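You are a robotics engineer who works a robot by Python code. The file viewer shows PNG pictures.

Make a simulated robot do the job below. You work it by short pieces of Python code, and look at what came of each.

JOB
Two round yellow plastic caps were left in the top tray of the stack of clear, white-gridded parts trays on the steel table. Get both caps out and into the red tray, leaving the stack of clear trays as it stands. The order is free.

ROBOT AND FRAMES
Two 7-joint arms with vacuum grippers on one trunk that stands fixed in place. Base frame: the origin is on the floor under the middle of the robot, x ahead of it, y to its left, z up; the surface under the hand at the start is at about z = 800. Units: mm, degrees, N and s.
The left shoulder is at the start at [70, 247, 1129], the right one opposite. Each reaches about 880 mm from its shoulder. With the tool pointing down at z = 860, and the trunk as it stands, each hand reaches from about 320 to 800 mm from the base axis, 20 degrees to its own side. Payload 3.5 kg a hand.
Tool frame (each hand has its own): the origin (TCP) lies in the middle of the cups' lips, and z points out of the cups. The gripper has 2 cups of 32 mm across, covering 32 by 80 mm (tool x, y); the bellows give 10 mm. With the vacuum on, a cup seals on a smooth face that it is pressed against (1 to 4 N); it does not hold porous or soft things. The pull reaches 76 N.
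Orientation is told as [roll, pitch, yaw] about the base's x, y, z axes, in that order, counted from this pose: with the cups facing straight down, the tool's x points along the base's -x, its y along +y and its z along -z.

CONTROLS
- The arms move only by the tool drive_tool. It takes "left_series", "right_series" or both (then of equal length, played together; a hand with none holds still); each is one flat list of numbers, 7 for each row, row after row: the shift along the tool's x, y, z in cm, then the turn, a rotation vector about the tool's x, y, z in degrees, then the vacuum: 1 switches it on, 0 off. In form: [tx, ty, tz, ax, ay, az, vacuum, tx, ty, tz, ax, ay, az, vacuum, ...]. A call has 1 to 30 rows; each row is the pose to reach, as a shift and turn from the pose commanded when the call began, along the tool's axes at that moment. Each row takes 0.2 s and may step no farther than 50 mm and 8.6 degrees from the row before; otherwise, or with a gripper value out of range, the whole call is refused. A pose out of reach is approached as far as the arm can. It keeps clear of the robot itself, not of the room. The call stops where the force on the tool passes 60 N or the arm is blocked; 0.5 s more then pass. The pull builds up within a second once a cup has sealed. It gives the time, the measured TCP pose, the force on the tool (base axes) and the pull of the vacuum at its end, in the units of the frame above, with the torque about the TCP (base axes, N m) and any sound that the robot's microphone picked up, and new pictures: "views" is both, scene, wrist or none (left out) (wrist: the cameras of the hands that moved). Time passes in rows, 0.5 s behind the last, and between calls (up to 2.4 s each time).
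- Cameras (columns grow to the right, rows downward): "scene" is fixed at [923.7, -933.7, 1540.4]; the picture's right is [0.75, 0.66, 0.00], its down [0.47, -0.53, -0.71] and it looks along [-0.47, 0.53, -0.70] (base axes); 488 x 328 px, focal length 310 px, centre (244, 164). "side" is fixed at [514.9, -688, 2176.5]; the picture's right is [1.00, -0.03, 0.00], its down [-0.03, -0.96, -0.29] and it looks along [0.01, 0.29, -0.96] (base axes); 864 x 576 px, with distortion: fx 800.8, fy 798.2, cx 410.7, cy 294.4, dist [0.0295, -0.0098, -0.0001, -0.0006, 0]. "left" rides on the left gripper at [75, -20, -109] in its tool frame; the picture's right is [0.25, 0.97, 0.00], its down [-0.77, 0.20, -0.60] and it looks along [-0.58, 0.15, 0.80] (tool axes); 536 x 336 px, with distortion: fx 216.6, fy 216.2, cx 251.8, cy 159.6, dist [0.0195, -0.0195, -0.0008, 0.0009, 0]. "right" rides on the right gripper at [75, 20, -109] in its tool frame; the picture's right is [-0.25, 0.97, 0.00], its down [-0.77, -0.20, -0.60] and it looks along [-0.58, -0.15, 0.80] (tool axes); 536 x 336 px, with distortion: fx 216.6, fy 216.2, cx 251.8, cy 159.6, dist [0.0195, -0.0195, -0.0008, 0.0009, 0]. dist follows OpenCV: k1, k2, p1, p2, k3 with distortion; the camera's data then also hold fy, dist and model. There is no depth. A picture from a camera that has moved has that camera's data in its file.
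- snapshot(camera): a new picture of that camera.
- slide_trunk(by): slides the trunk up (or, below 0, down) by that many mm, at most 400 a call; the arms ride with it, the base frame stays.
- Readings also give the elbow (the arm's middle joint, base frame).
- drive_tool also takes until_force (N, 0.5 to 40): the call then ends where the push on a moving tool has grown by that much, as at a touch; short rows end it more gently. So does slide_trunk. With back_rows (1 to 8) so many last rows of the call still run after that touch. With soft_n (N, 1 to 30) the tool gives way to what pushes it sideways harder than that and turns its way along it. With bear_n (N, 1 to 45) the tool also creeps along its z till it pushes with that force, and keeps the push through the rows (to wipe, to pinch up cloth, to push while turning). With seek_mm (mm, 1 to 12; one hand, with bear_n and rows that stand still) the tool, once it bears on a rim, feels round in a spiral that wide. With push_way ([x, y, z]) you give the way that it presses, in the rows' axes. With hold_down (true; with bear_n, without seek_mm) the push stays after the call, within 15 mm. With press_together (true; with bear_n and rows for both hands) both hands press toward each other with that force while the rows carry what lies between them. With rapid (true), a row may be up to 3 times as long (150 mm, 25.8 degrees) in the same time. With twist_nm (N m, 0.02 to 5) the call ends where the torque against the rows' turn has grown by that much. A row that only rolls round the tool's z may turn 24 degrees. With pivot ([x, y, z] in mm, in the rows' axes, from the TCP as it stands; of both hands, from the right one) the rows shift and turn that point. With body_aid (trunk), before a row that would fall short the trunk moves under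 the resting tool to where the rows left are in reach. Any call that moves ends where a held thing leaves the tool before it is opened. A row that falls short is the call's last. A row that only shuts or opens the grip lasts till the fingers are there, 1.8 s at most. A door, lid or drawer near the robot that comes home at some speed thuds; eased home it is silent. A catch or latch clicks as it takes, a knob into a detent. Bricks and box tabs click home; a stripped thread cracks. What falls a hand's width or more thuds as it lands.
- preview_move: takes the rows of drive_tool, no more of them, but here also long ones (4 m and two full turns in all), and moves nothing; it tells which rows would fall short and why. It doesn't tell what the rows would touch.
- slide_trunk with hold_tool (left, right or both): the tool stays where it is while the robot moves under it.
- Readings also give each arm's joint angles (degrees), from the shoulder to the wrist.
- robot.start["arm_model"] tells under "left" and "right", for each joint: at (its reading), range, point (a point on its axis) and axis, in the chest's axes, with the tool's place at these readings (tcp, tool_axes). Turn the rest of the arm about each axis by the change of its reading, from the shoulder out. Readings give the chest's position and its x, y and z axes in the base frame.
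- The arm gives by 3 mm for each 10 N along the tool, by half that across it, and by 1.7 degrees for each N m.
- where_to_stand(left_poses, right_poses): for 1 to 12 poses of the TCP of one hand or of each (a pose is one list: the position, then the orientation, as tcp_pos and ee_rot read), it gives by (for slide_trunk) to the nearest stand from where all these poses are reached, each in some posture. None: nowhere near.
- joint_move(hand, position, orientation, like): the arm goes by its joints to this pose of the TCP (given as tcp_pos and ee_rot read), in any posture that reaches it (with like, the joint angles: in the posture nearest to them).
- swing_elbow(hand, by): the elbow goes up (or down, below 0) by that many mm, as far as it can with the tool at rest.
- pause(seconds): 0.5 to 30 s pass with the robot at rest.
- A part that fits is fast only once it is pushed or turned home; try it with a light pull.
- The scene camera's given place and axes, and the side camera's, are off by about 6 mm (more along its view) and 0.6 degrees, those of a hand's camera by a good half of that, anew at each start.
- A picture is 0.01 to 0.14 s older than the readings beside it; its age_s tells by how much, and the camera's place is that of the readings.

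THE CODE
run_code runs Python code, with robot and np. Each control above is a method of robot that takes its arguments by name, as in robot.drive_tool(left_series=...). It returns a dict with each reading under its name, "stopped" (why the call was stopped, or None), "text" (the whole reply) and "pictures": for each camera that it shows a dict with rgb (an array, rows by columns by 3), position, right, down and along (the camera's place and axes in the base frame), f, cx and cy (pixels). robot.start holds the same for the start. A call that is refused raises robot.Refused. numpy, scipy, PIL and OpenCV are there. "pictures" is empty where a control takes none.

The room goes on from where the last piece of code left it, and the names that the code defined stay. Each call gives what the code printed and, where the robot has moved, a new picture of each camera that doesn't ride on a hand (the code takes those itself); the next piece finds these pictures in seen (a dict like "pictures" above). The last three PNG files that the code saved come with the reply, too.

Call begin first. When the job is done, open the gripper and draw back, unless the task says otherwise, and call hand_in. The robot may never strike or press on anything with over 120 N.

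Request:
begin()

```text
The code runs in /workdir/runs/start0.
clock: 0.0
left_tcp_pos: [503.3, -49.7, 1163.7]
left_ee_rot: [0.0, 0.0, 0.0]
left_contact_force: [-0.5, 0.1, 0.1]
left_moment: [0.01, -0.03, -0.02]
left_pull: 0.0
left_joint angles: [149.1, -12.4, 48.1, 74.5, 47.3, -69.3, 2.1]
left_elbow: [264.9, 147.0, 1411.6]
right_tcp_pos: [438.3, -459.2, 1084.8]
right_ee_rot: [0.0, 0.0, -0.1]
right_contact_force: [0.6, 0.6, -0.5]
right_moment: [0.01, 0.03, 0.02]
right_pull: 0.0
right_joint angles: [168.8, 29.8, -3.8, 107.6, 45.0, -48.0, -47.2]
right_elbow: [161.8, -426.2, 1426.1]
trunk travel left (down, up): [-625.0, 215.0]
chest position: [0.2, 0.8, 1130.1]
chest axes: [[1.0, 0.0004, -0.0001], [-0.0004, 1.0, 0.0002], [0.0001, -0.0002, 1.0]]
at 0 s; pictures: scene, side
```

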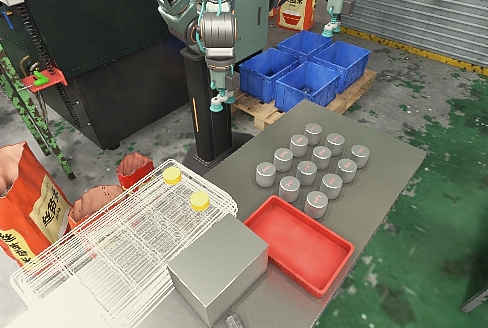

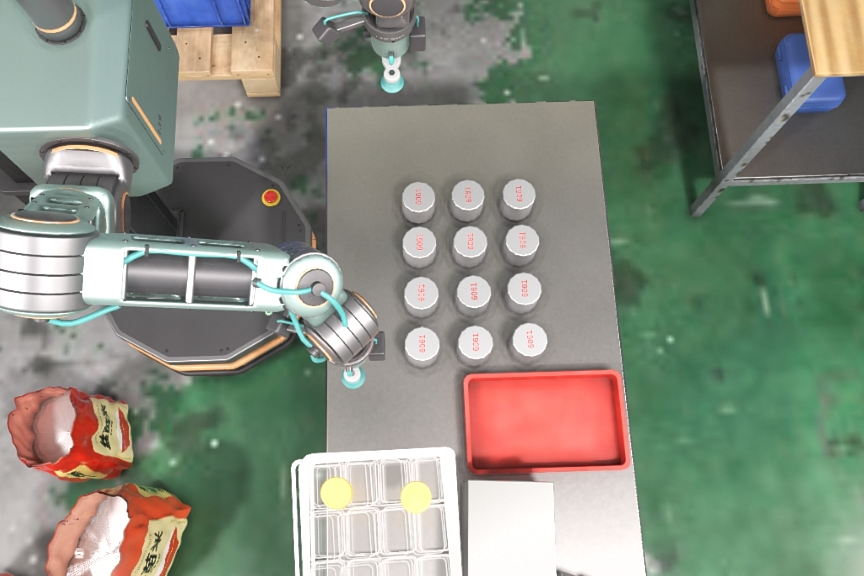

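```python
from PIL import Image
import cv2
print(robot.start.keys())
P={}
for c in ['scene','side','left','right']:
    r=robot.snapshot(camera=c)
    p=r['pictures'][c]; P[c]=p
    print(c,{k:v for k,v in p.items() if k!='rgb'})
Image.fromarray(P['right']['rgb']).resize((1072,672),Image.LANCZOS).save('r.png')
Image.fromarray(P['scene']['rgb']).resize((1464,984),Image.LANCZOS).save('s.png')
Image.fromarray(P['side']['rgb'][340:576,270:660]).resize((1560,944),Image.LANCZOS).save('d.png')
print(robot.start['arm_model'])
```

```text
dict_keys(['stopped', 'text', 'clock', 'left_tcp_pos', 'left_ee_rot', 'left_contact_force', 'left_moment', 'left_pull', 'left_joint angles', 'left_elbow', 'right_tcp_pos', 'right_ee_rot', 'right_contact_force', 'right_moment', 'right_pull', 'right_joint angles', 'right_elbow', 'trunk travel left (down, up)', 'chest position', 'chest axes', 'pictures', 'arm_model'])
scene {'position': array([ 923.7, -933.7, 1540.4]), 'right': array([0.7502, 0.6612, 0.    ]), 'down': array([ 0.4659, -0.5286, -0.7096]), 'along': array([-0.4692,  0.5323, -0.7046]), 'f': 309.7, 'cx': 244.0, 'cy': 164.0, 'age_s': 0.086}
side {'position': array([ 514.9, -688. , 2176.5]), 'right': array([ 0.9996, -0.0276,  0.    ]), 'down': array([-0.0265, -0.9576, -0.287 ]), 'along': array([ 0.0079,  0.2869, -0.9579]), 'f': 800.8, 'cx': 410.7, 'cy': 294.4, 'fy': 798.2, 'dist': array([ 0.0295, -0.0098, -0.0001, -0.0006,  0.    ]), 'model': 'radial', 'age_s': 0.06}
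left {'position': array([ 427.4,  -71.4, 1271.7]), 'right': array([-2.533e-01,  9.674e-01, -7.000e-04]), 'down': array([0.7715, 0.2025, 0.6031]), 'along': array([ 0.5836,  0.1523, -0.7977]), 'f': 216.6, 'cx': 251.8, 'cy': 159.6, 'fy': 216.2, 'dist': array([ 0.0195, -0.0195, -0.0008,  0.0009,  0.    ]), 'model': 'radial', 'age_s': 0.042}
right {'position': array([ 363.9, -439.5, 1194.3]), 'right': array([ 2.536e-01,  9.674e-01, -1.000e-04]), 'down': array([ 0.7707, -0.202 ,  0.6044]), 'along': array([ 0.5846, -0.1533, -0.7966]), 'f': 216.6, 'cx': 251.8, 'cy': 159.6, 'fy': 216.2, 'dist': array([ 0.0195, -0.0195, -0.0008,  0.0009,  0.    ]), 'model': 'radial', 'age_s': 0.044}
{'left': {'at': [149.07, -12.4, 48.11, 74.52, 47.34, -69.33, 2.11], 'range': [[-66.0, 170.0], [-23.0, 147.0], [-147.0, 147.0], [2.0, 144.0], [-84.0, 84.0], [-115.0, 115.0], [-172.0, 172.0]], 'point': [[69.9, 174.4, 0.0], [69.9, 246.9, 0.0], [123.6, 223.9, 89.8], [264.4, 147.7, 284.4], [430.7, -46.8, 252.3], [503.4, -49.5, 224.9], [503.4, -49.5, 169.9]], 'axis': [[0.0, -1.0, 0.0002], [-0.8579, 0.0001, 0.5139], [-0.5019, 0.2146, -0.8379], [0.7123, 0.6521, -0.2597], [0.3528, -0.0128, 0.9356], [-0.0365, -0.9993, 0.0001], [0.0, 0.0001, 1.0]], 'slides': [False, False, False, False, False, False, False], 'tcp': [503.4, -49.5, 34.9], 'tool_axes': [[-1.0, -0.0004, 0.0], [-0.0004, 1.0, -0.0001], [0.0, -0.0001, -1.0]]}, 'right': {'at': [168.79, 29.84, -3.78, 107.61, 45.04, -47.96, -47.18], 'range': [[-66.0, 170.0], [-23.0, 147.0], [-147.0, 147.0], [2.0, 144.0], [-84.0, 84.0], [-115.0, 115.0], [-172.0, 172.0]], 'point': [[69.9, -174.0, 0.1], [69.9, -246.5, 0.1], [87.9, -299.8, 91.3], [160.3, -426.0, 297.1], [398.7, -416.7, 199.1], [437.9, -459.0, 147.1], [437.9, -459.0, 92.1]], 'axis': [[0.0, -1.0, 0.0002], [0.9809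, 0.0, -0.1943], [0.1685, -0.4974, 0.851], [0.1612, 0.8656, 0.4741], [-0.4548, 0.4915, -0.7427], [-0.7337, -0.6795, -0.0004], [0.0003, 0.0002, -1.0]], 'slides': [False, False, False, False, False, False, False], 'tcp': [438.0, -459.0, -42.9], 'tool_axes': [[-1.0, 0.0001, -0.0003], [0.0001, 1.0, 0.0002], [0.0003, 0.0002, -1.0]]}}
at 0 s; pictures: r.png, s.png, d.png
```

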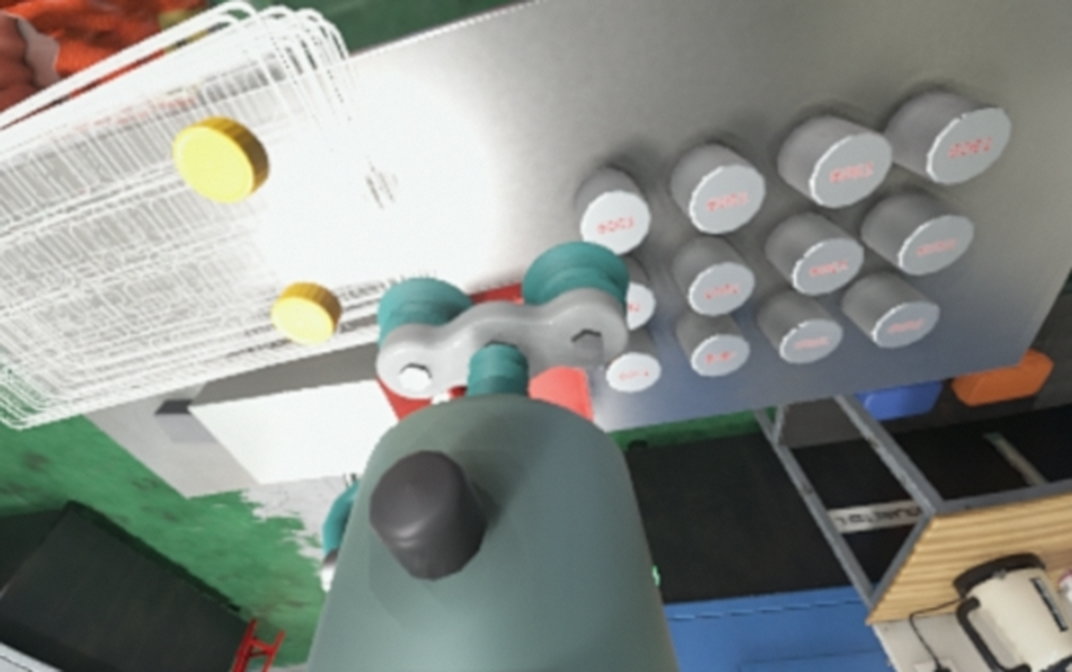

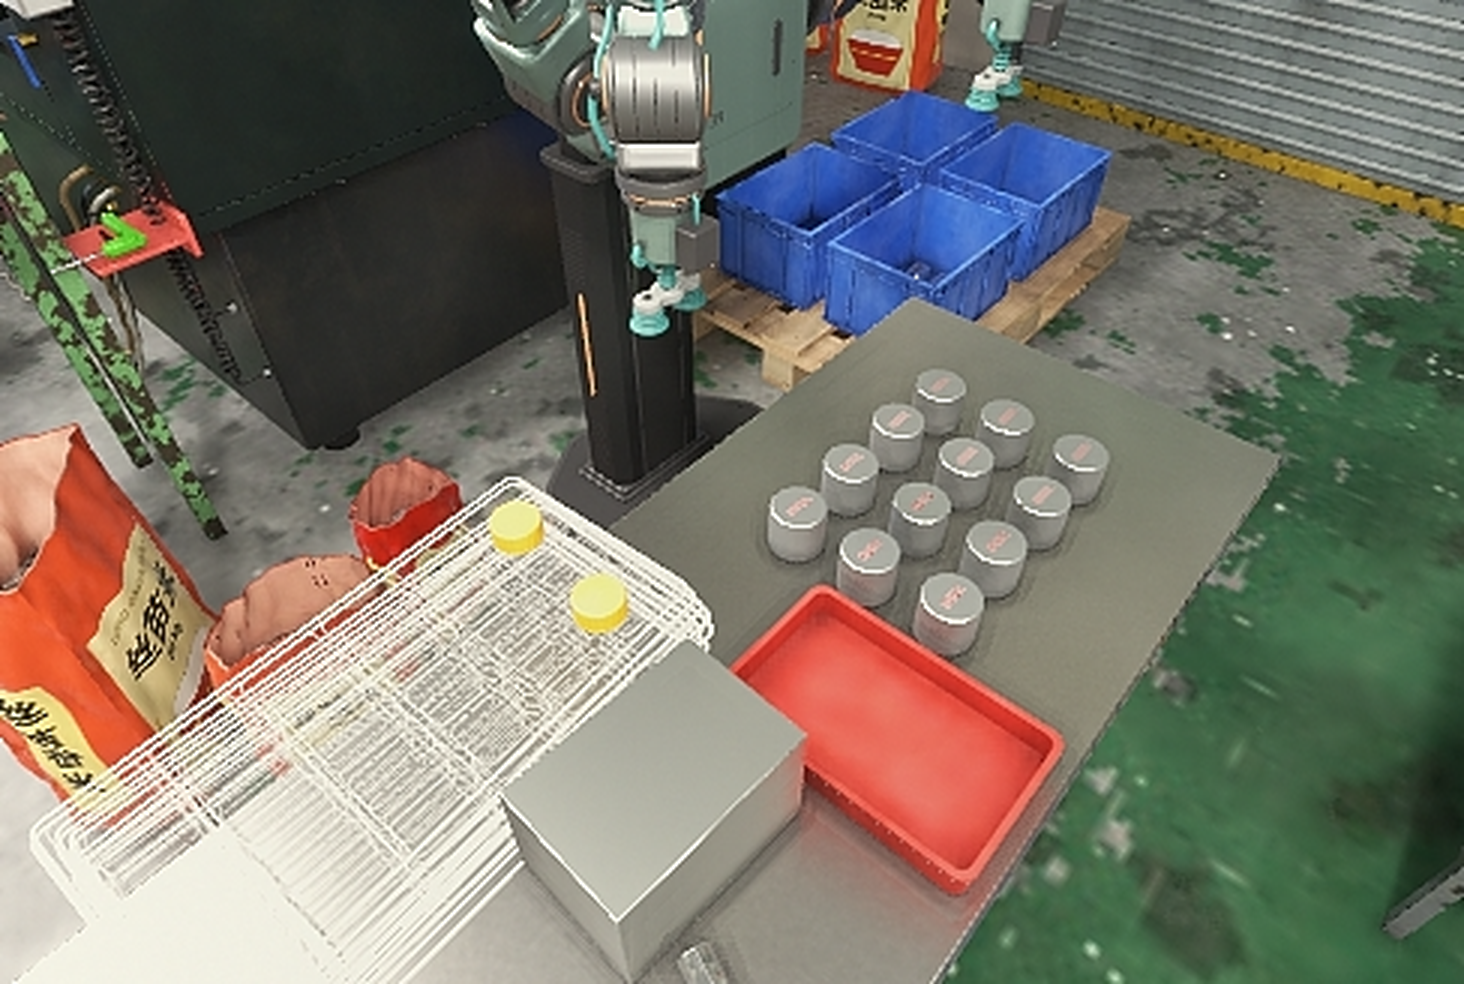

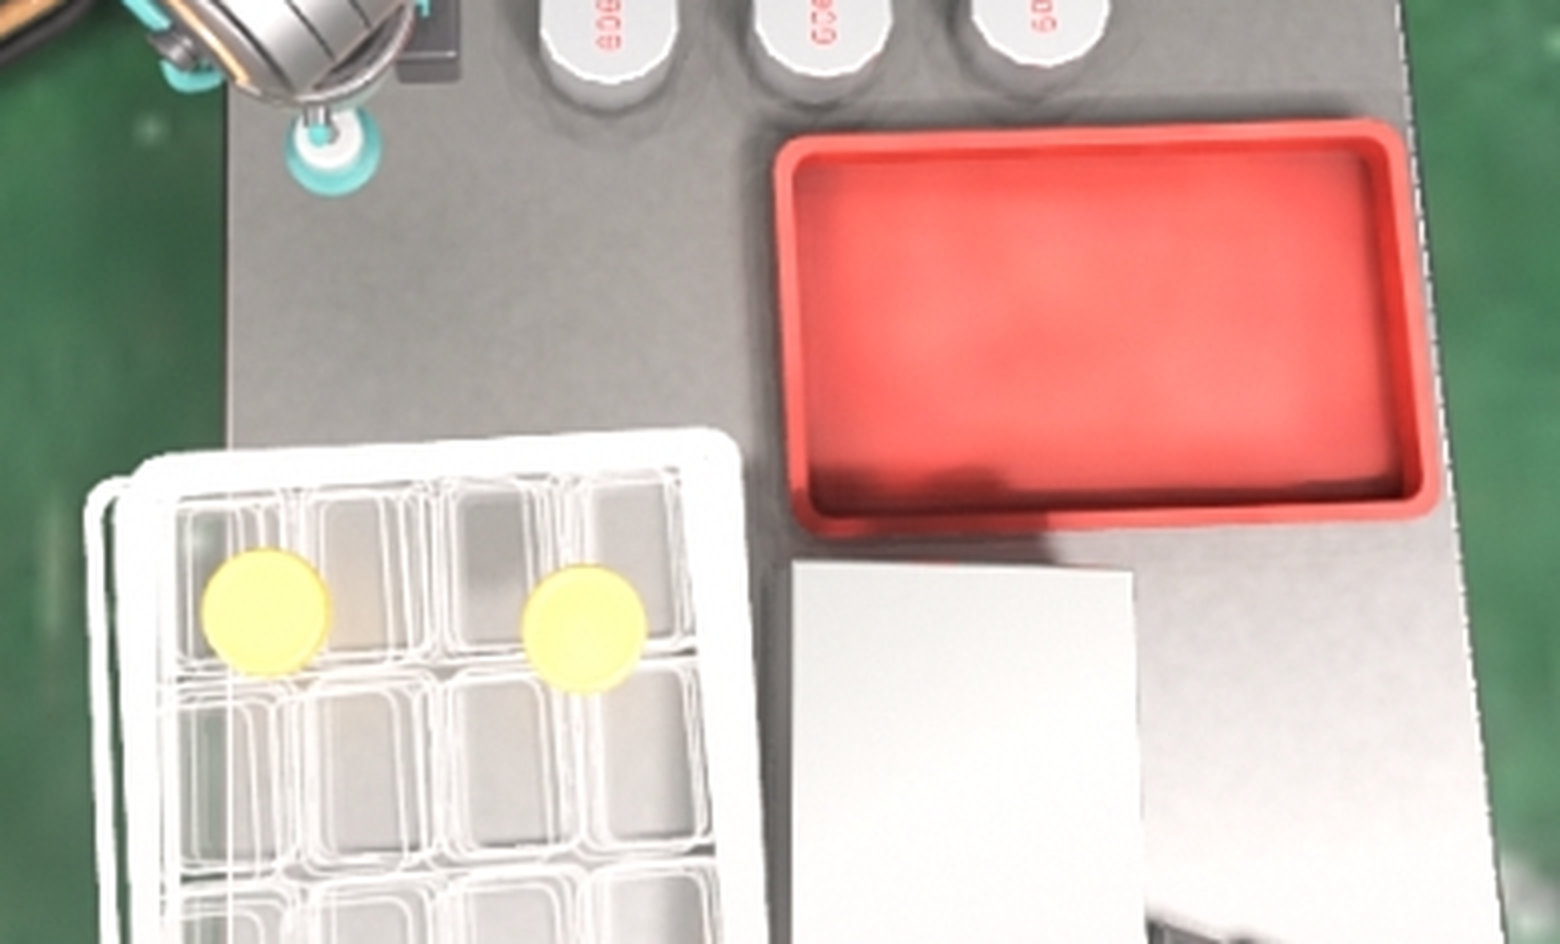

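```python
def ray(p,u,v):
    K=np.array([[p['f'],0,p['cx']],[0,p.get('fy',p['f']),p['cy']],[0,0,1.]])
    d=np.array(p.get('dist',np.zeros(5)),float)
    x,y=cv2.undistortPoints(np.array([[[u,v]]],float),K,d)[0,0]
    r=np.array(p['right'])*x+np.array(p['down'])*y+np.array(p['along'])
    return np.array(p['position'],float), r/np.linalg.norm(r)
def tri(rs):
    A=np.zeros((3,3));b=np.zeros(3)
    for o,d in rs:
        M=np.eye(3)-np.outer(d,d);A+=M;b+=M@o
    X=np.linalg.solve(A,b)
    return X,[np.linalg.norm((np.eye(3)-np.outer(d,d))@(X-o)) for o,d in rs]
def atz(p,u,v,z):
    o,d=ray(p,u,v);return o+d*(z-o[2])/d[2]
def proj(p,X):
    K=np.array([[p['f'],0,p['cx']],[0,p.get('fy',p['f']),p['cy']],[0,0,1.]])
    d=np.array(p.get('dist',np.zeros(5)),float)
    R=np.array([p['right'],p['down'],p['along']],float)
    Xc=(np.atleast_2d(X)-p['position'])@R.T
    return cv2.projectPoints(Xc.reshape(-1,1,3),np.zeros(3),np.zeros(3),K,d)[0].reshape(-1,2)
np.set_printoptions(precision=1,suppress=True)
for a,b,c in [((336.5,493),(172,174),(108.5,80.5)),((416,497),(199.5,199.5),(152,157.5))]:
    rs=[ray(P['side'],*a),ray(P['scene'],*b),ray(P['right'],*c)]
    print(tri(rs),tri(rs[:2]),tri(rs[1:]))
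# red tray corners
for a,b in [((464.5,374),(274,195)),((620,370),(354.5,246.5)),((630,469),(320,298))]:
    print('red',tri([ray(P['side'],*a),ray(P['scene'],*b)]))
for a,b in [((468,480.5),(229.5,214)),((553.5,483),(268.5,245))]:
    print('box',tri([ray(P['side'],*a),ray(P['scene'],*b)]))
for a,b in [((327.5,108),(305,99)),((594,101),(426.5,152))]:
    print('table',tri([ray(P['side'],*a),ray(P['scene'],*b)]))
Image.fromarray(P['scene']['rgb'][140:260,120:280]).resize((1280,960),Image.BICUBIC).save('s.png')
Image.fromarray(P['right']['rgb'][0:220,0:240]).resize((1200,1100),Image.BICUBIC).save('r.png')
Image.fromarray(P['left']['rgb']).resize((1072,672),Image.BICUBIC).save('l.png')
```

```text
(array([ 400.5, -627.7,  930.1]), [np.float64(4.670646729112094), np.float64(4.707027871142159), np.float64(1.6153142694208948)]) (array([ 403. , -629.3,  935.2]), [np.float64(4.222538777710676), np.float64(4.22253877771068)]) (array([ 398. , -628.8,  929. ]), [np.float64(2.450445842944542), np.float64(2.4504458429445473)])
(array([ 519.3, -637.7,  928. ]), [np.float64(5.970068843072984), np.float64(4.2331543181837805), np.float64(2.204404127194313)]) (array([ 521.8, -638.8,  933.5]), [np.float64(4.6938192460448995), np.float64(4.693819246044955)]) (array([ 516.3, -639. ,  927.3]), [np.float64(1.3578809375137026), np.float64(1.357880937513602)])
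red (array([ 609.2, -434.7,  835.3]), [np.float64(5.958790065396164), np.float64(5.958790065396167)])
red (array([ 869.1, -436.3,  840.6]), [np.float64(7.97374619792544), np.float64(7.973746197925558)])
red (array([ 871. , -600.6,  830.9]), [np.float64(8.403674797595466), np.float64(8.403674797595615)])
box (array([ 601.9, -615.6,  921.3]), [np.float64(4.427188804553661), np.float64(4.427188804553611)])
box (array([ 729.5, -623.6,  930.3]), [np.float64(5.211909491683896), np.float64(5.211909491684001)])
table (array([372.3,  96.7, 804.8]), [np.float64(6.562478604191308), np.float64(6.562478604191308)])
table (array([881.3,  97.1, 805.4]), [np.float64(8.220568801807465), np.float64(8.22056880180764)])
at 0 s; pictures: s.png, r.png, l.png
```

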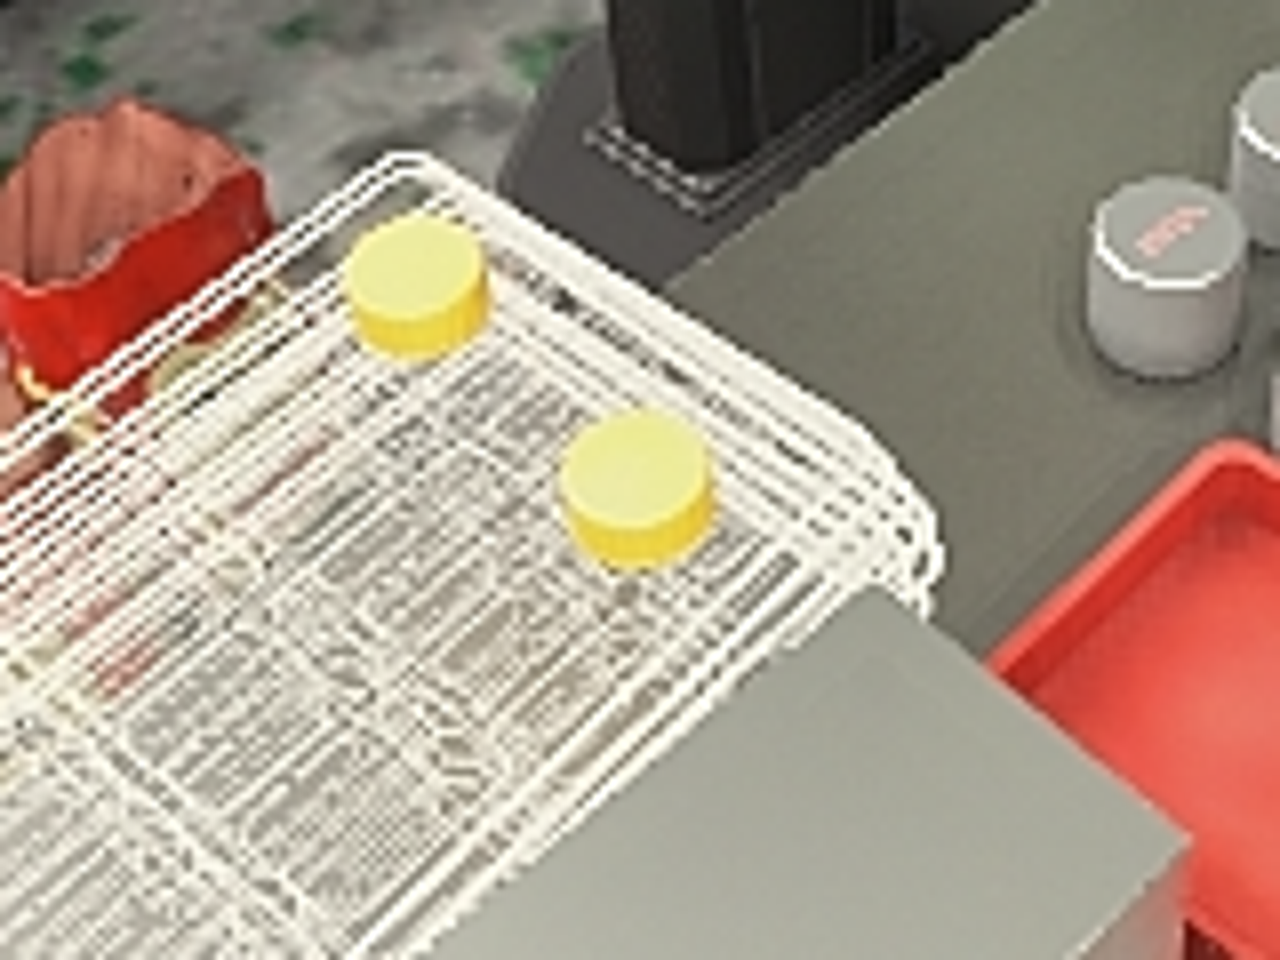

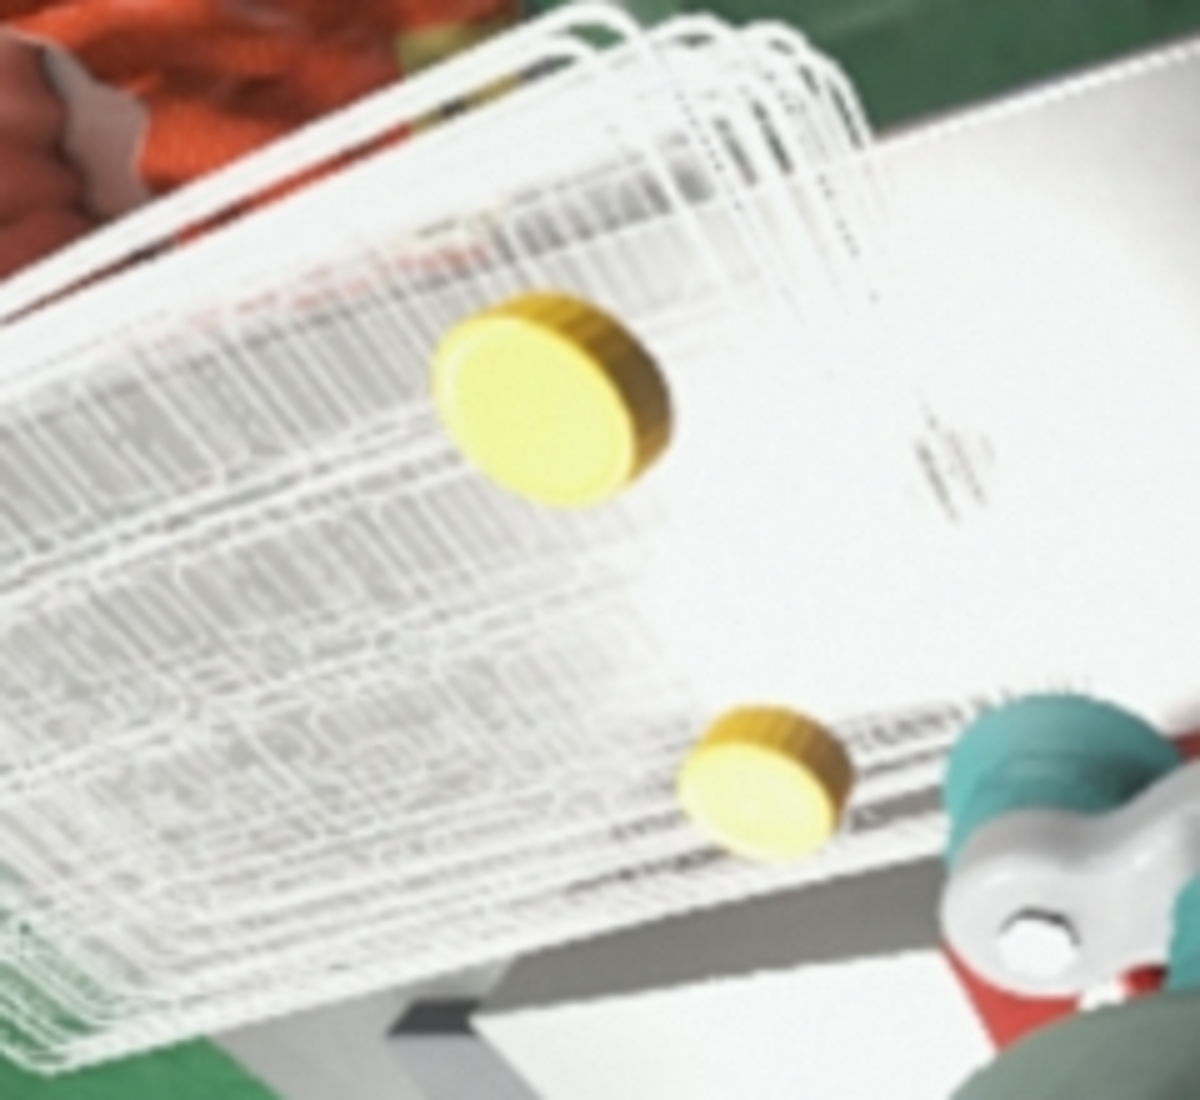

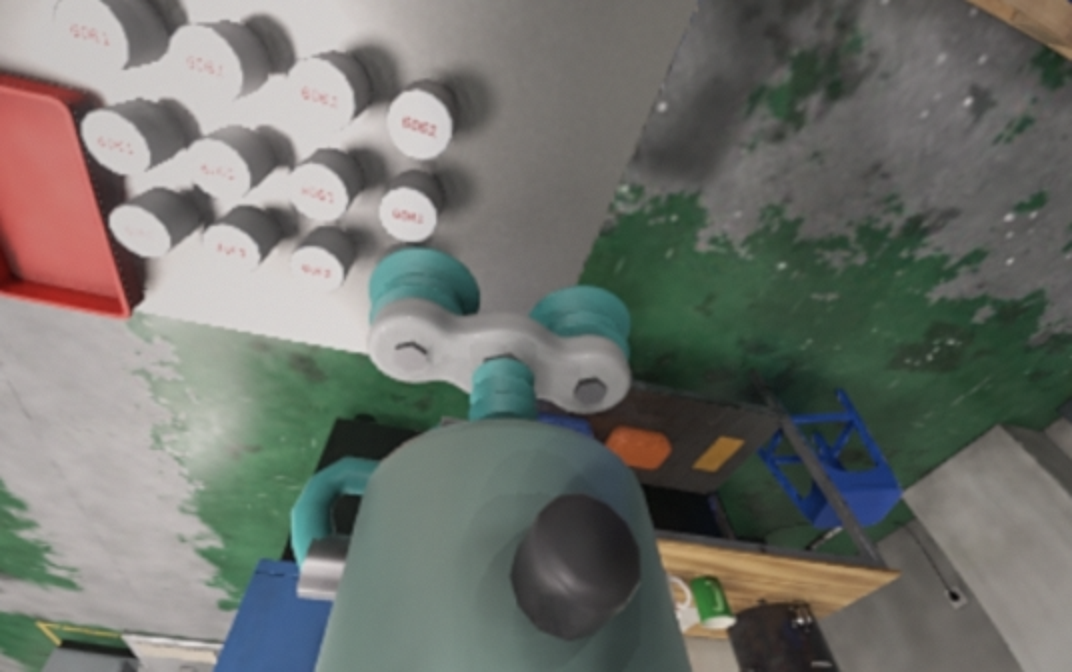

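```python
from scipy.spatial.transform import Rotation as Rot
R0=np.diag([-1.,1,-1])
def Rof(e): return Rot.from_euler('xyz',e,degrees=True).as_matrix()@R0
cur={'pos':np.array(robot.start['right_tcp_pos'],float),'R':Rof(robot.start['right_ee_rot']),'vac':0}
def rows_to(pos,e=None,vac=None,step=30,astep=6,n=None):
    R=cur['R']; Rt=R if e is None else Rof(e)
    d=R.T@(np.array(pos,float)-cur['pos']); rv=Rot.from_matrix(R.T@Rt).as_rotvec(degrees=True)
    if n is None: n=max(1,int(np.ceil(np.linalg.norm(d)/step)),int(np.ceil(np.linalg.norm(rv)/astep)))
    v=cur['vac'] if vac is None else vac
    rows=[]
    for i in range(1,n+1): rows+=list(d*i/n/10)+list(rv*i/n)+[v]
    return [float(x) for x in rows],Rt,v
def show(r):
    print({k:r[k] for k in ['clock','stopped','right_tcp_pos','right_ee_rot','right_contact_force','right_moment','right_pull','right_joint angles','right_elbow'] if k in r})
def go(pos,e=None,vac=None,step=30,astep=6,views='none',n=None,**kw):
    rows,Rt,v=rows_to(pos,e,vac,step,astep,n)
    r=robot.drive_tool(right_series=rows,views=views,**kw)
    cur['vac']=v
    if r['stopped'] or np.linalg.norm(np.array(r['right_tcp_pos'])-pos)>4:
        cur['pos']=np.array(r['right_tcp_pos'],float);cur['R']=Rof(r['right_ee_rot'])
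        print(r['text'])
    else:
        cur['pos']=np.array(pos,float);cur['R']=Rt
        show(r)
    return r
for pos,e in [([400,-650,930],[0,0,0]),([519,-660,930],[0,0,0]),([680,-520,825],[0,0,0]),([740,-520,825],[0,0,0]),([680,-520,1000],[0,0,0]),([430,-630,930],[0,0,90]),([430,-630,930],[0,0,-90])]:
    rows,_,_=rows_to(pos,e)
    print(pos,e,robot.preview_move(right_series=rows)['text'])
```

```text
[400, -650, 930] [0, 0, 0] every row is in reach
[519, -660, 930] [0, 0, 0] every row is in reach
[680, -520, 825] [0, 0, 0] every row is in reach
[740, -520, 825] [0, 0, 0] right hand would fall short: row 13, 14 (row 13: the arm is stretched; short by 17.0 mm and 0.0 degrees; no clear posture reaches the last pose from here; with body_aid the robot looks for a place from which the rows are in reach)
[680, -520, 1000] [0, 0, 0] every row is in reach
[430, -630, 930] [0, 0, 90] every row is in reach
[430, -630, 930] [0, 0, -90] every row is in reach
at 0 s; pictures: scene, side
```

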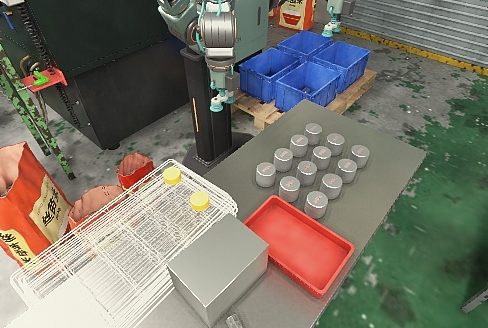

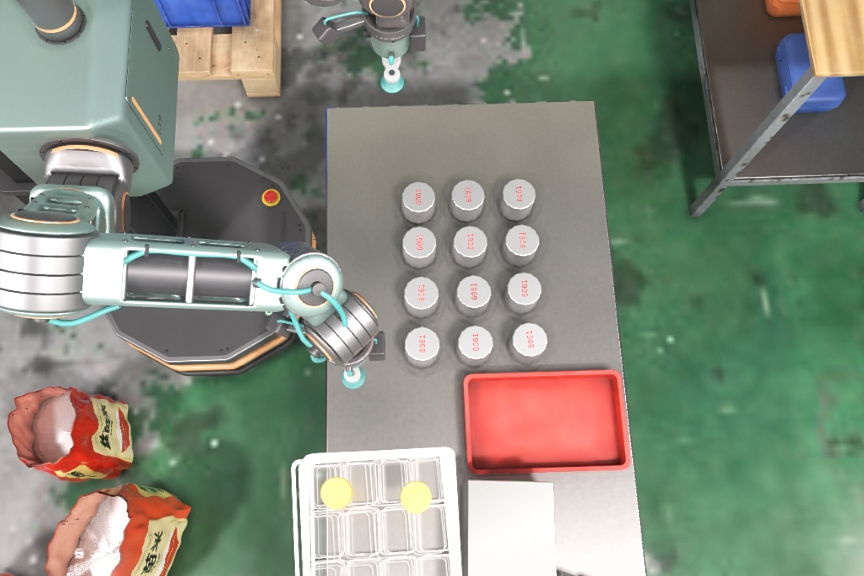

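```python
W=[]
def wrist(name=None,scale=2):
    p=robot.snapshot(camera='right')['pictures']['right'];W.append(p)
    if name: Image.fromarray(p['rgb']).resize((536*scale,336*scale),Image.BICUBIC).save(name)
    return p
go([450,-560,1040],[0,0,0]); wrist('a.png')
go([450,-650,1020],[0,0,0]); wrist('b.png')
go([530,-650,1020],[0,0,0]); wrist('c.png')
```

```text
{'clock': 1.4, 'stopped': None, 'right_tcp_pos': [448.6, -560.9, 1038.3], 'right_ee_rot': [0.1, 0.0, -0.1], 'right_contact_force': [-0.4, 0.7, 0.1], 'right_moment': [-0.03, -0.02, -0.02], 'right_pull': 0.0, 'right_joint angles': [160.8, 35.0, -13.9, 95.2, 40.8, -47.0, -59.4], 'right_elbow': [194.9, -456.2, 1391.5]}
{'clock': 2.8, 'stopped': None, 'right_tcp_pos': [448.8, -650.1, 1021.7], 'right_ee_rot': [0.1, 0.0, -0.1], 'right_contact_force': [0.2, -0.6, 0.7], 'right_moment': [-0.01, 0.01, -0.04], 'right_pull': 0.2, 'right_joint angles': [153.1, 38.6, -20.6, 80.0, 36.4, -52.7, -68.7], 'right_elbow': [217.7, -475.6, 1358.4]}
{'clock': 3.9, 'stopped': None, 'right_tcp_pos': [529.2, -650.4, 1021.2], 'right_ee_rot': [0.1, 0.0, -0.1], 'right_contact_force': [-0.1, -0.3, -0.4], 'right_moment': [-0.02, -0.04, 0.01], 'right_pull': 0.0, 'right_joint angles': [136.7, 35.4, -13.9, 61.1, 32.4, -63.0, -64.8], 'right_elbow': [289.0, -460.4, 1316.7]}
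at 4 s; pictures: scene, side, a.png, b.png, c.png
```

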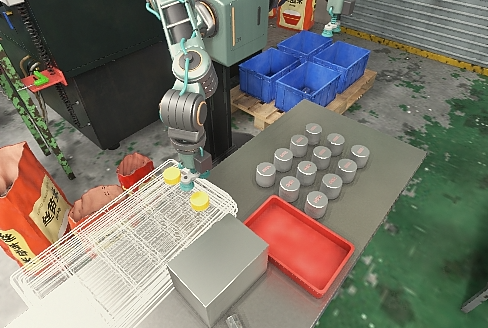

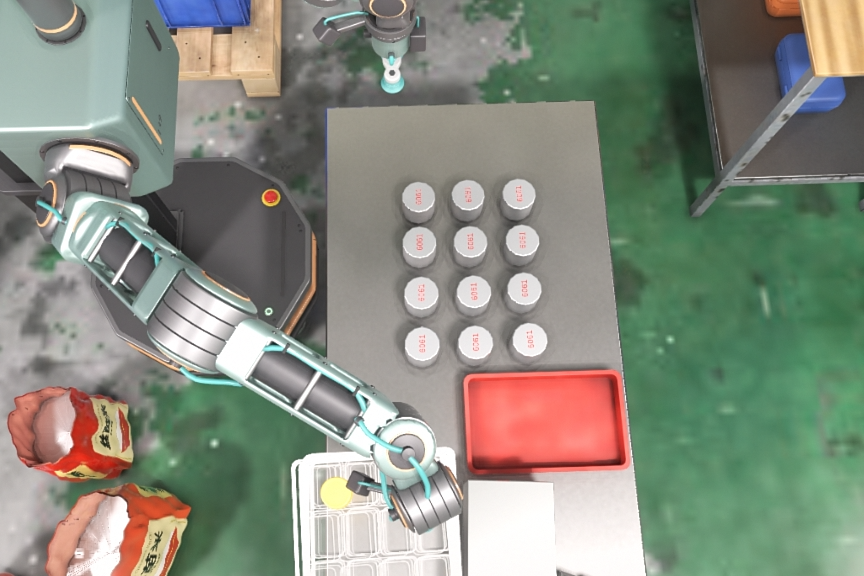

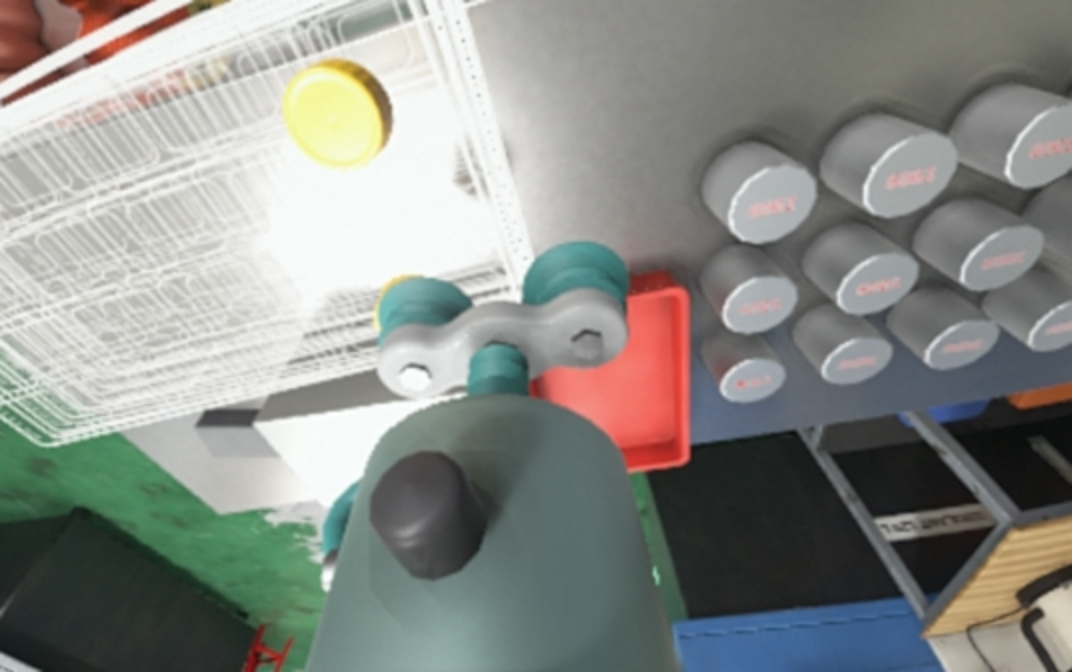

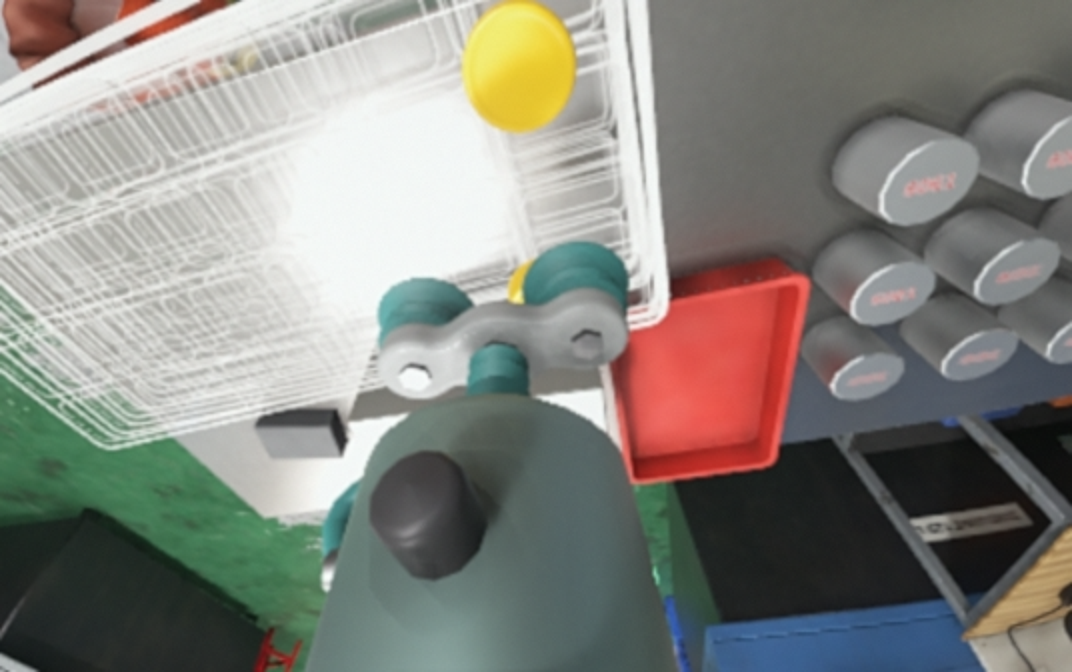

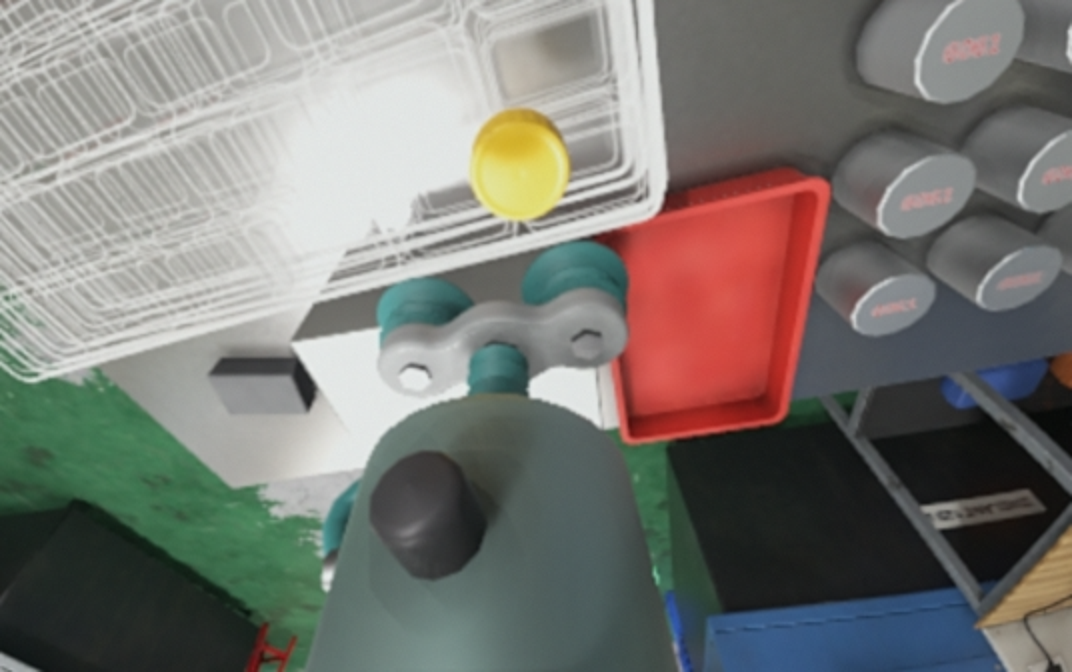

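```python
from scipy.optimize import least_squares
from scipy.spatial import ConvexHull
def ymask(p):
    a=p['rgb'].astype(float)
    y=(np.minimum(a[...,0],a[...,1])-a[...,2])/(a.max(2)+1)
    return y
def contour(p,X,thr=0.2):
    y=cv2.resize(ymask(p),None,fx=4,fy=4,interpolation=cv2.INTER_LINEAR)
    m=(y>thr).astype(np.uint8)
    cs,_=cv2.findContours(m,cv2.RETR_EXTERNAL,cv2.CHAIN_APPROX_NONE)
    c0=proj(p,X)[0]
    cs=[(c[:,0]+.5)/4-.5 for c in cs if len(c)>150]
    return min(cs,key=lambda c:np.linalg.norm(c.mean(0)-c0))
th=np.linspace(0,2*np.pi,72,endpoint=False)
D=np.c_[np.cos(th),np.sin(th)]
def cyl(x):
    c=np.c_[x[0]+x[3]*np.cos(th),x[1]+x[3]*np.sin(th),np.full(72,x[2])]
    return np.r_[c,c-[0,0,x[4]]]
def fit(views,X):
    cs=[contour(p,X) for p in views]
    def res(x):
        return np.concatenate([(proj(p,cyl(x))@D.T).max(0)-(c@D.T).max(0) for p,c in zip(views,cs)])
    s=least_squares(res,[*X,25,18],loss='soft_l1')
    return s.x,np.std(s.fun)
print(fit([P['right'],W[0],W[1]],np.array([400,-628,930.])))
print(fit([P['right'],W[2]],np.array([519,-638,930.])))
Image.fromarray(W[2]['rgb'][0:150,190:360]).resize((1190,1050),Image.BICUBIC).save('a.png')
Image.fromarray(W[1]['rgb'][0:180,190:360]).resize((1020,1080),Image.BICUBIC).save('b.png')
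Image.fromarray(W[0]['rgb'][0:160,100:290]).resize((1140,960),Image.BICUBIC).save('c.png')
```

```text
(array([ 401.5, -630.4,  929.4,   23.1,   18.5]), np.float64(0.9731508684691779))
(array([ 523.5, -641.4,  923.3,   24.4,   13.8]), np.float64(1.417905602740791))
at 4 s; pictures: a.png, b.png, c.png
```

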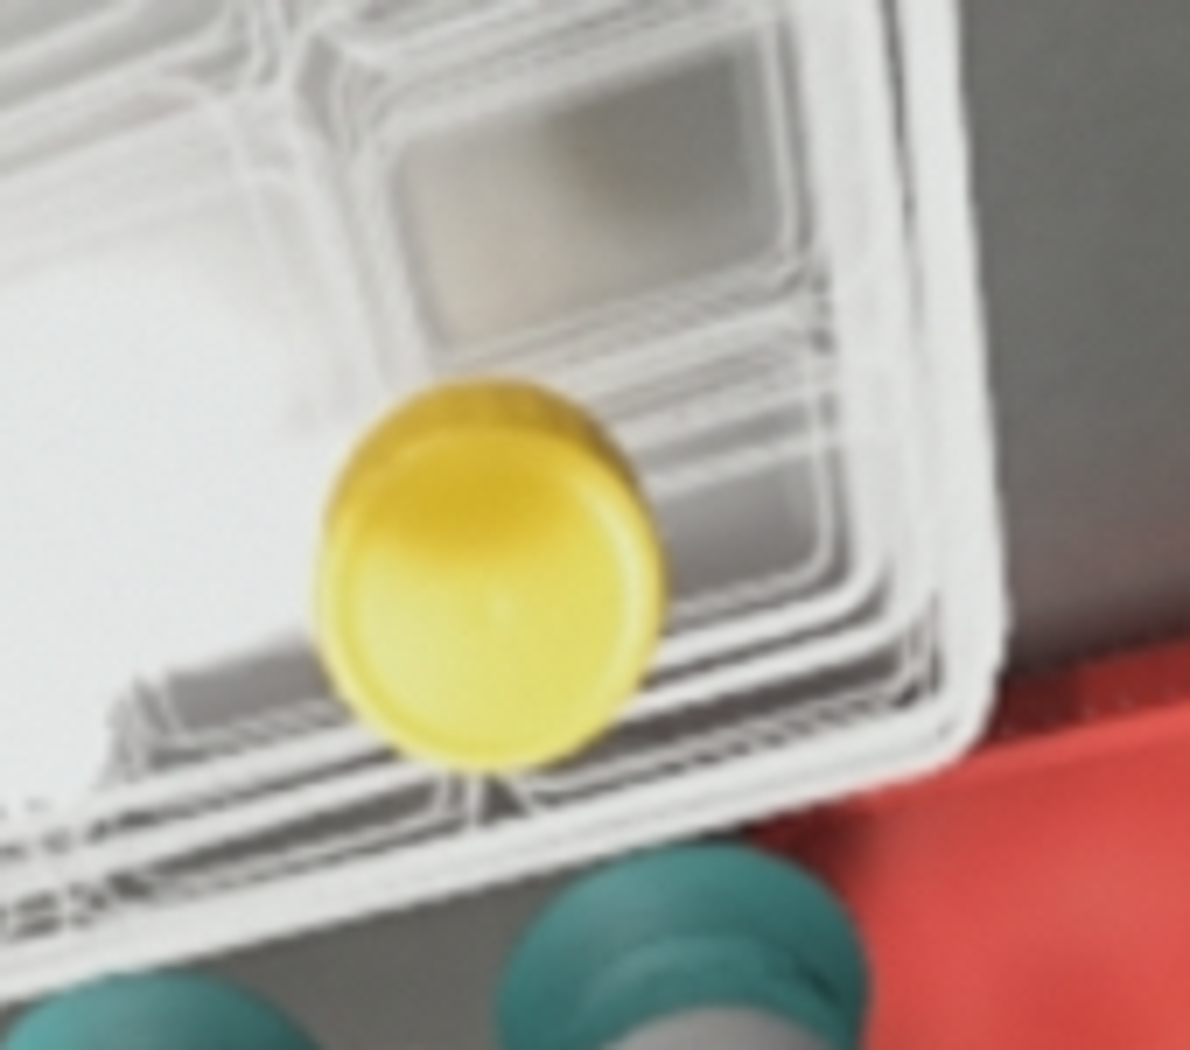

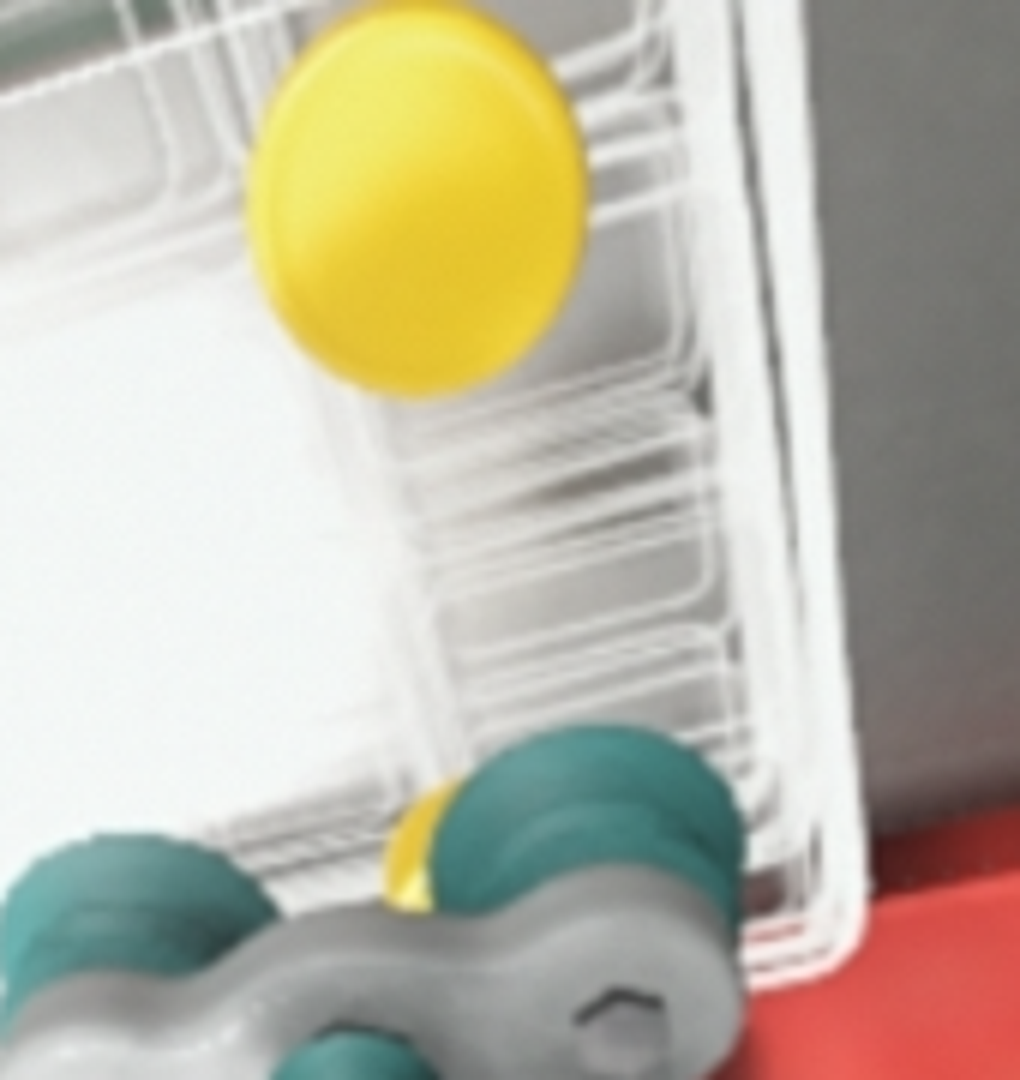

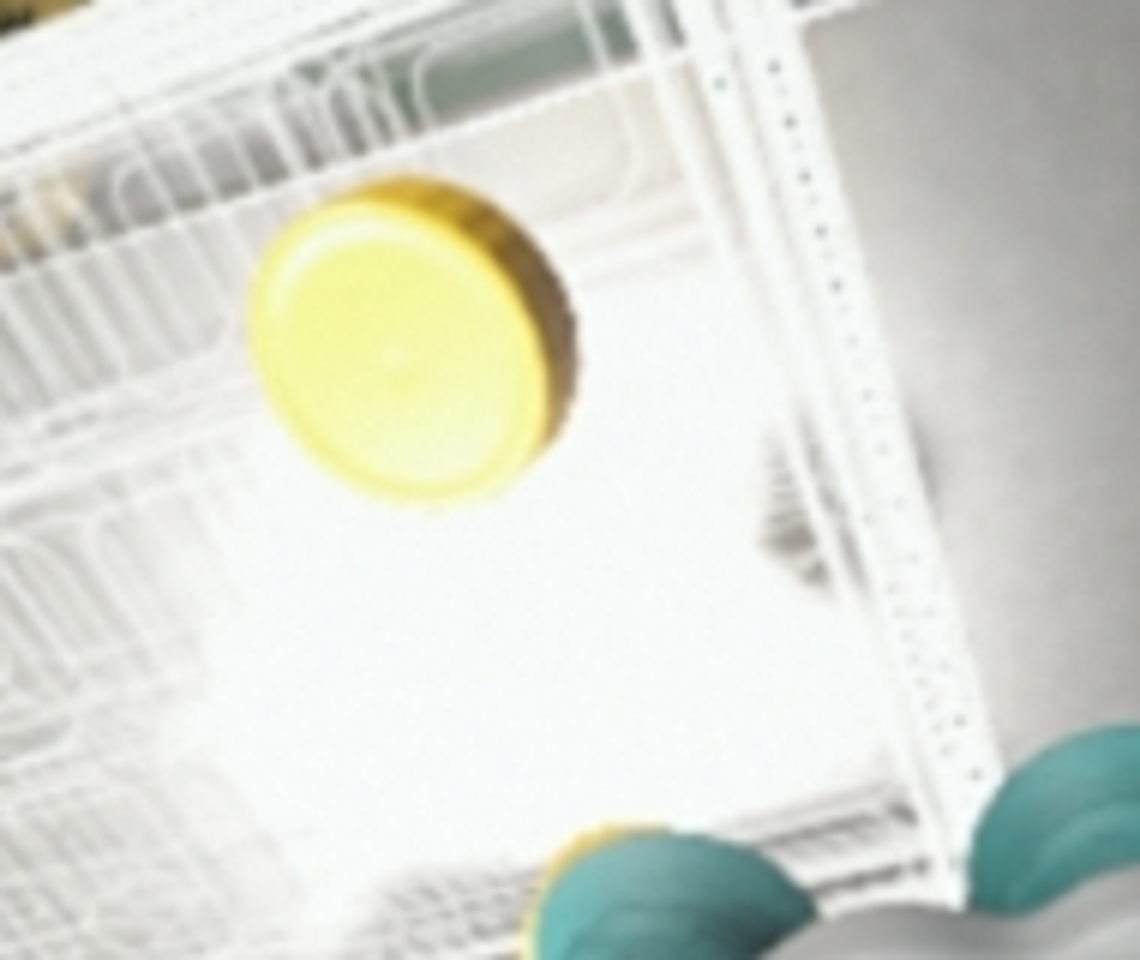

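```python
print('rim corner',tri([ray(W[2],328.8,105.9),ray(W[1],331.2,160.3)]))
print('cap2',tri([ray(W[2],260.2,85.9),ray(P['right'],759/5-.5,803/5-.5)]))
print('cap1',tri([ray(W[0],166.2,59.2),ray(W[1],259.5,32.8),ray(P['right'],535/5-.5,412/5-.5)]))
print('far corner',tri([ray(W[2],12,190),ray(W[1],52,223),ray(W[0],22,222)]))
print('near-left corner',tri([ray(P['right'],120,0.5),ray(P['scene'],170.5,159),ray(P['side'],295,461)]))
# top-down rectified views
def rect(p,z,x0=340,x1=620,y0=-760,y1=-540,s=4):
    xs=np.arange(x0,x1,1/s); ys=np.arange(y1,y0,-1/s)
    X,Y=np.meshgrid(xs,ys); uv=proj(p,np.c_[X.ravel(),Y.ravel(),np.full(X.size,z)]).reshape(*X.shape,2).astype(np.float32)
    im=cv2.remap(p['rgb'],uv[...,0],uv[...,1],cv2.INTER_CUBIC)
    im=(255*(im/255.)**2.2).astype(np.uint8)
    for x in range(x0,x1,20): cv2.putText(im,str(x),((x-x0)*s,12),0,.4,(0,0,255)); cv2.line(im,((x-x0)*s,0),((x-x0)*s,20),(0,0,255))
    for y in range(y0,y1,20): cv2.putText(im,str(y),(0,(y1-y)*s),0,.4,(0,0,255)); cv2.line(im,(0,(y1-y)*s),(20,(y1-y)*s),(0,0,255))
    return im
Image.fromarray(rect(W[1],920)).save('a.png')
Image.fromarray(rect(W[2],920)).save('b.png')
Image.fromarray(rect(P['side'],920)).save('c.png')
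```

```text
rim corner (array([ 575.9, -570.9,  895.9]), [np.float64(0.5702991506402341), np.float64(0.570299150640086)])
cap2 (array([ 522. , -640.6,  928.4]), [np.float64(1.1116798770833074), np.float64(1.111679877083184)])
cap1 (array([ 400.6, -629.9,  930.2]), [np.float64(0.6163842502868534), np.float64(0.3548779895601898), np.float64(0.4683514253529263)])
far corner (array([  588.6, -1036.8,   900.6]), [np.float64(0.42658636197138816), np.float64(0.379278641375941), np.float64(0.44722542994557424)])
near-left corner (array([ 333.1, -578.4,  908.8]), [np.float64(2.078088843041), np.float64(7.9191413729498015), np.float64(6.789247191368763)])
at 4 s; pictures: a.png, b.png, c.png
```

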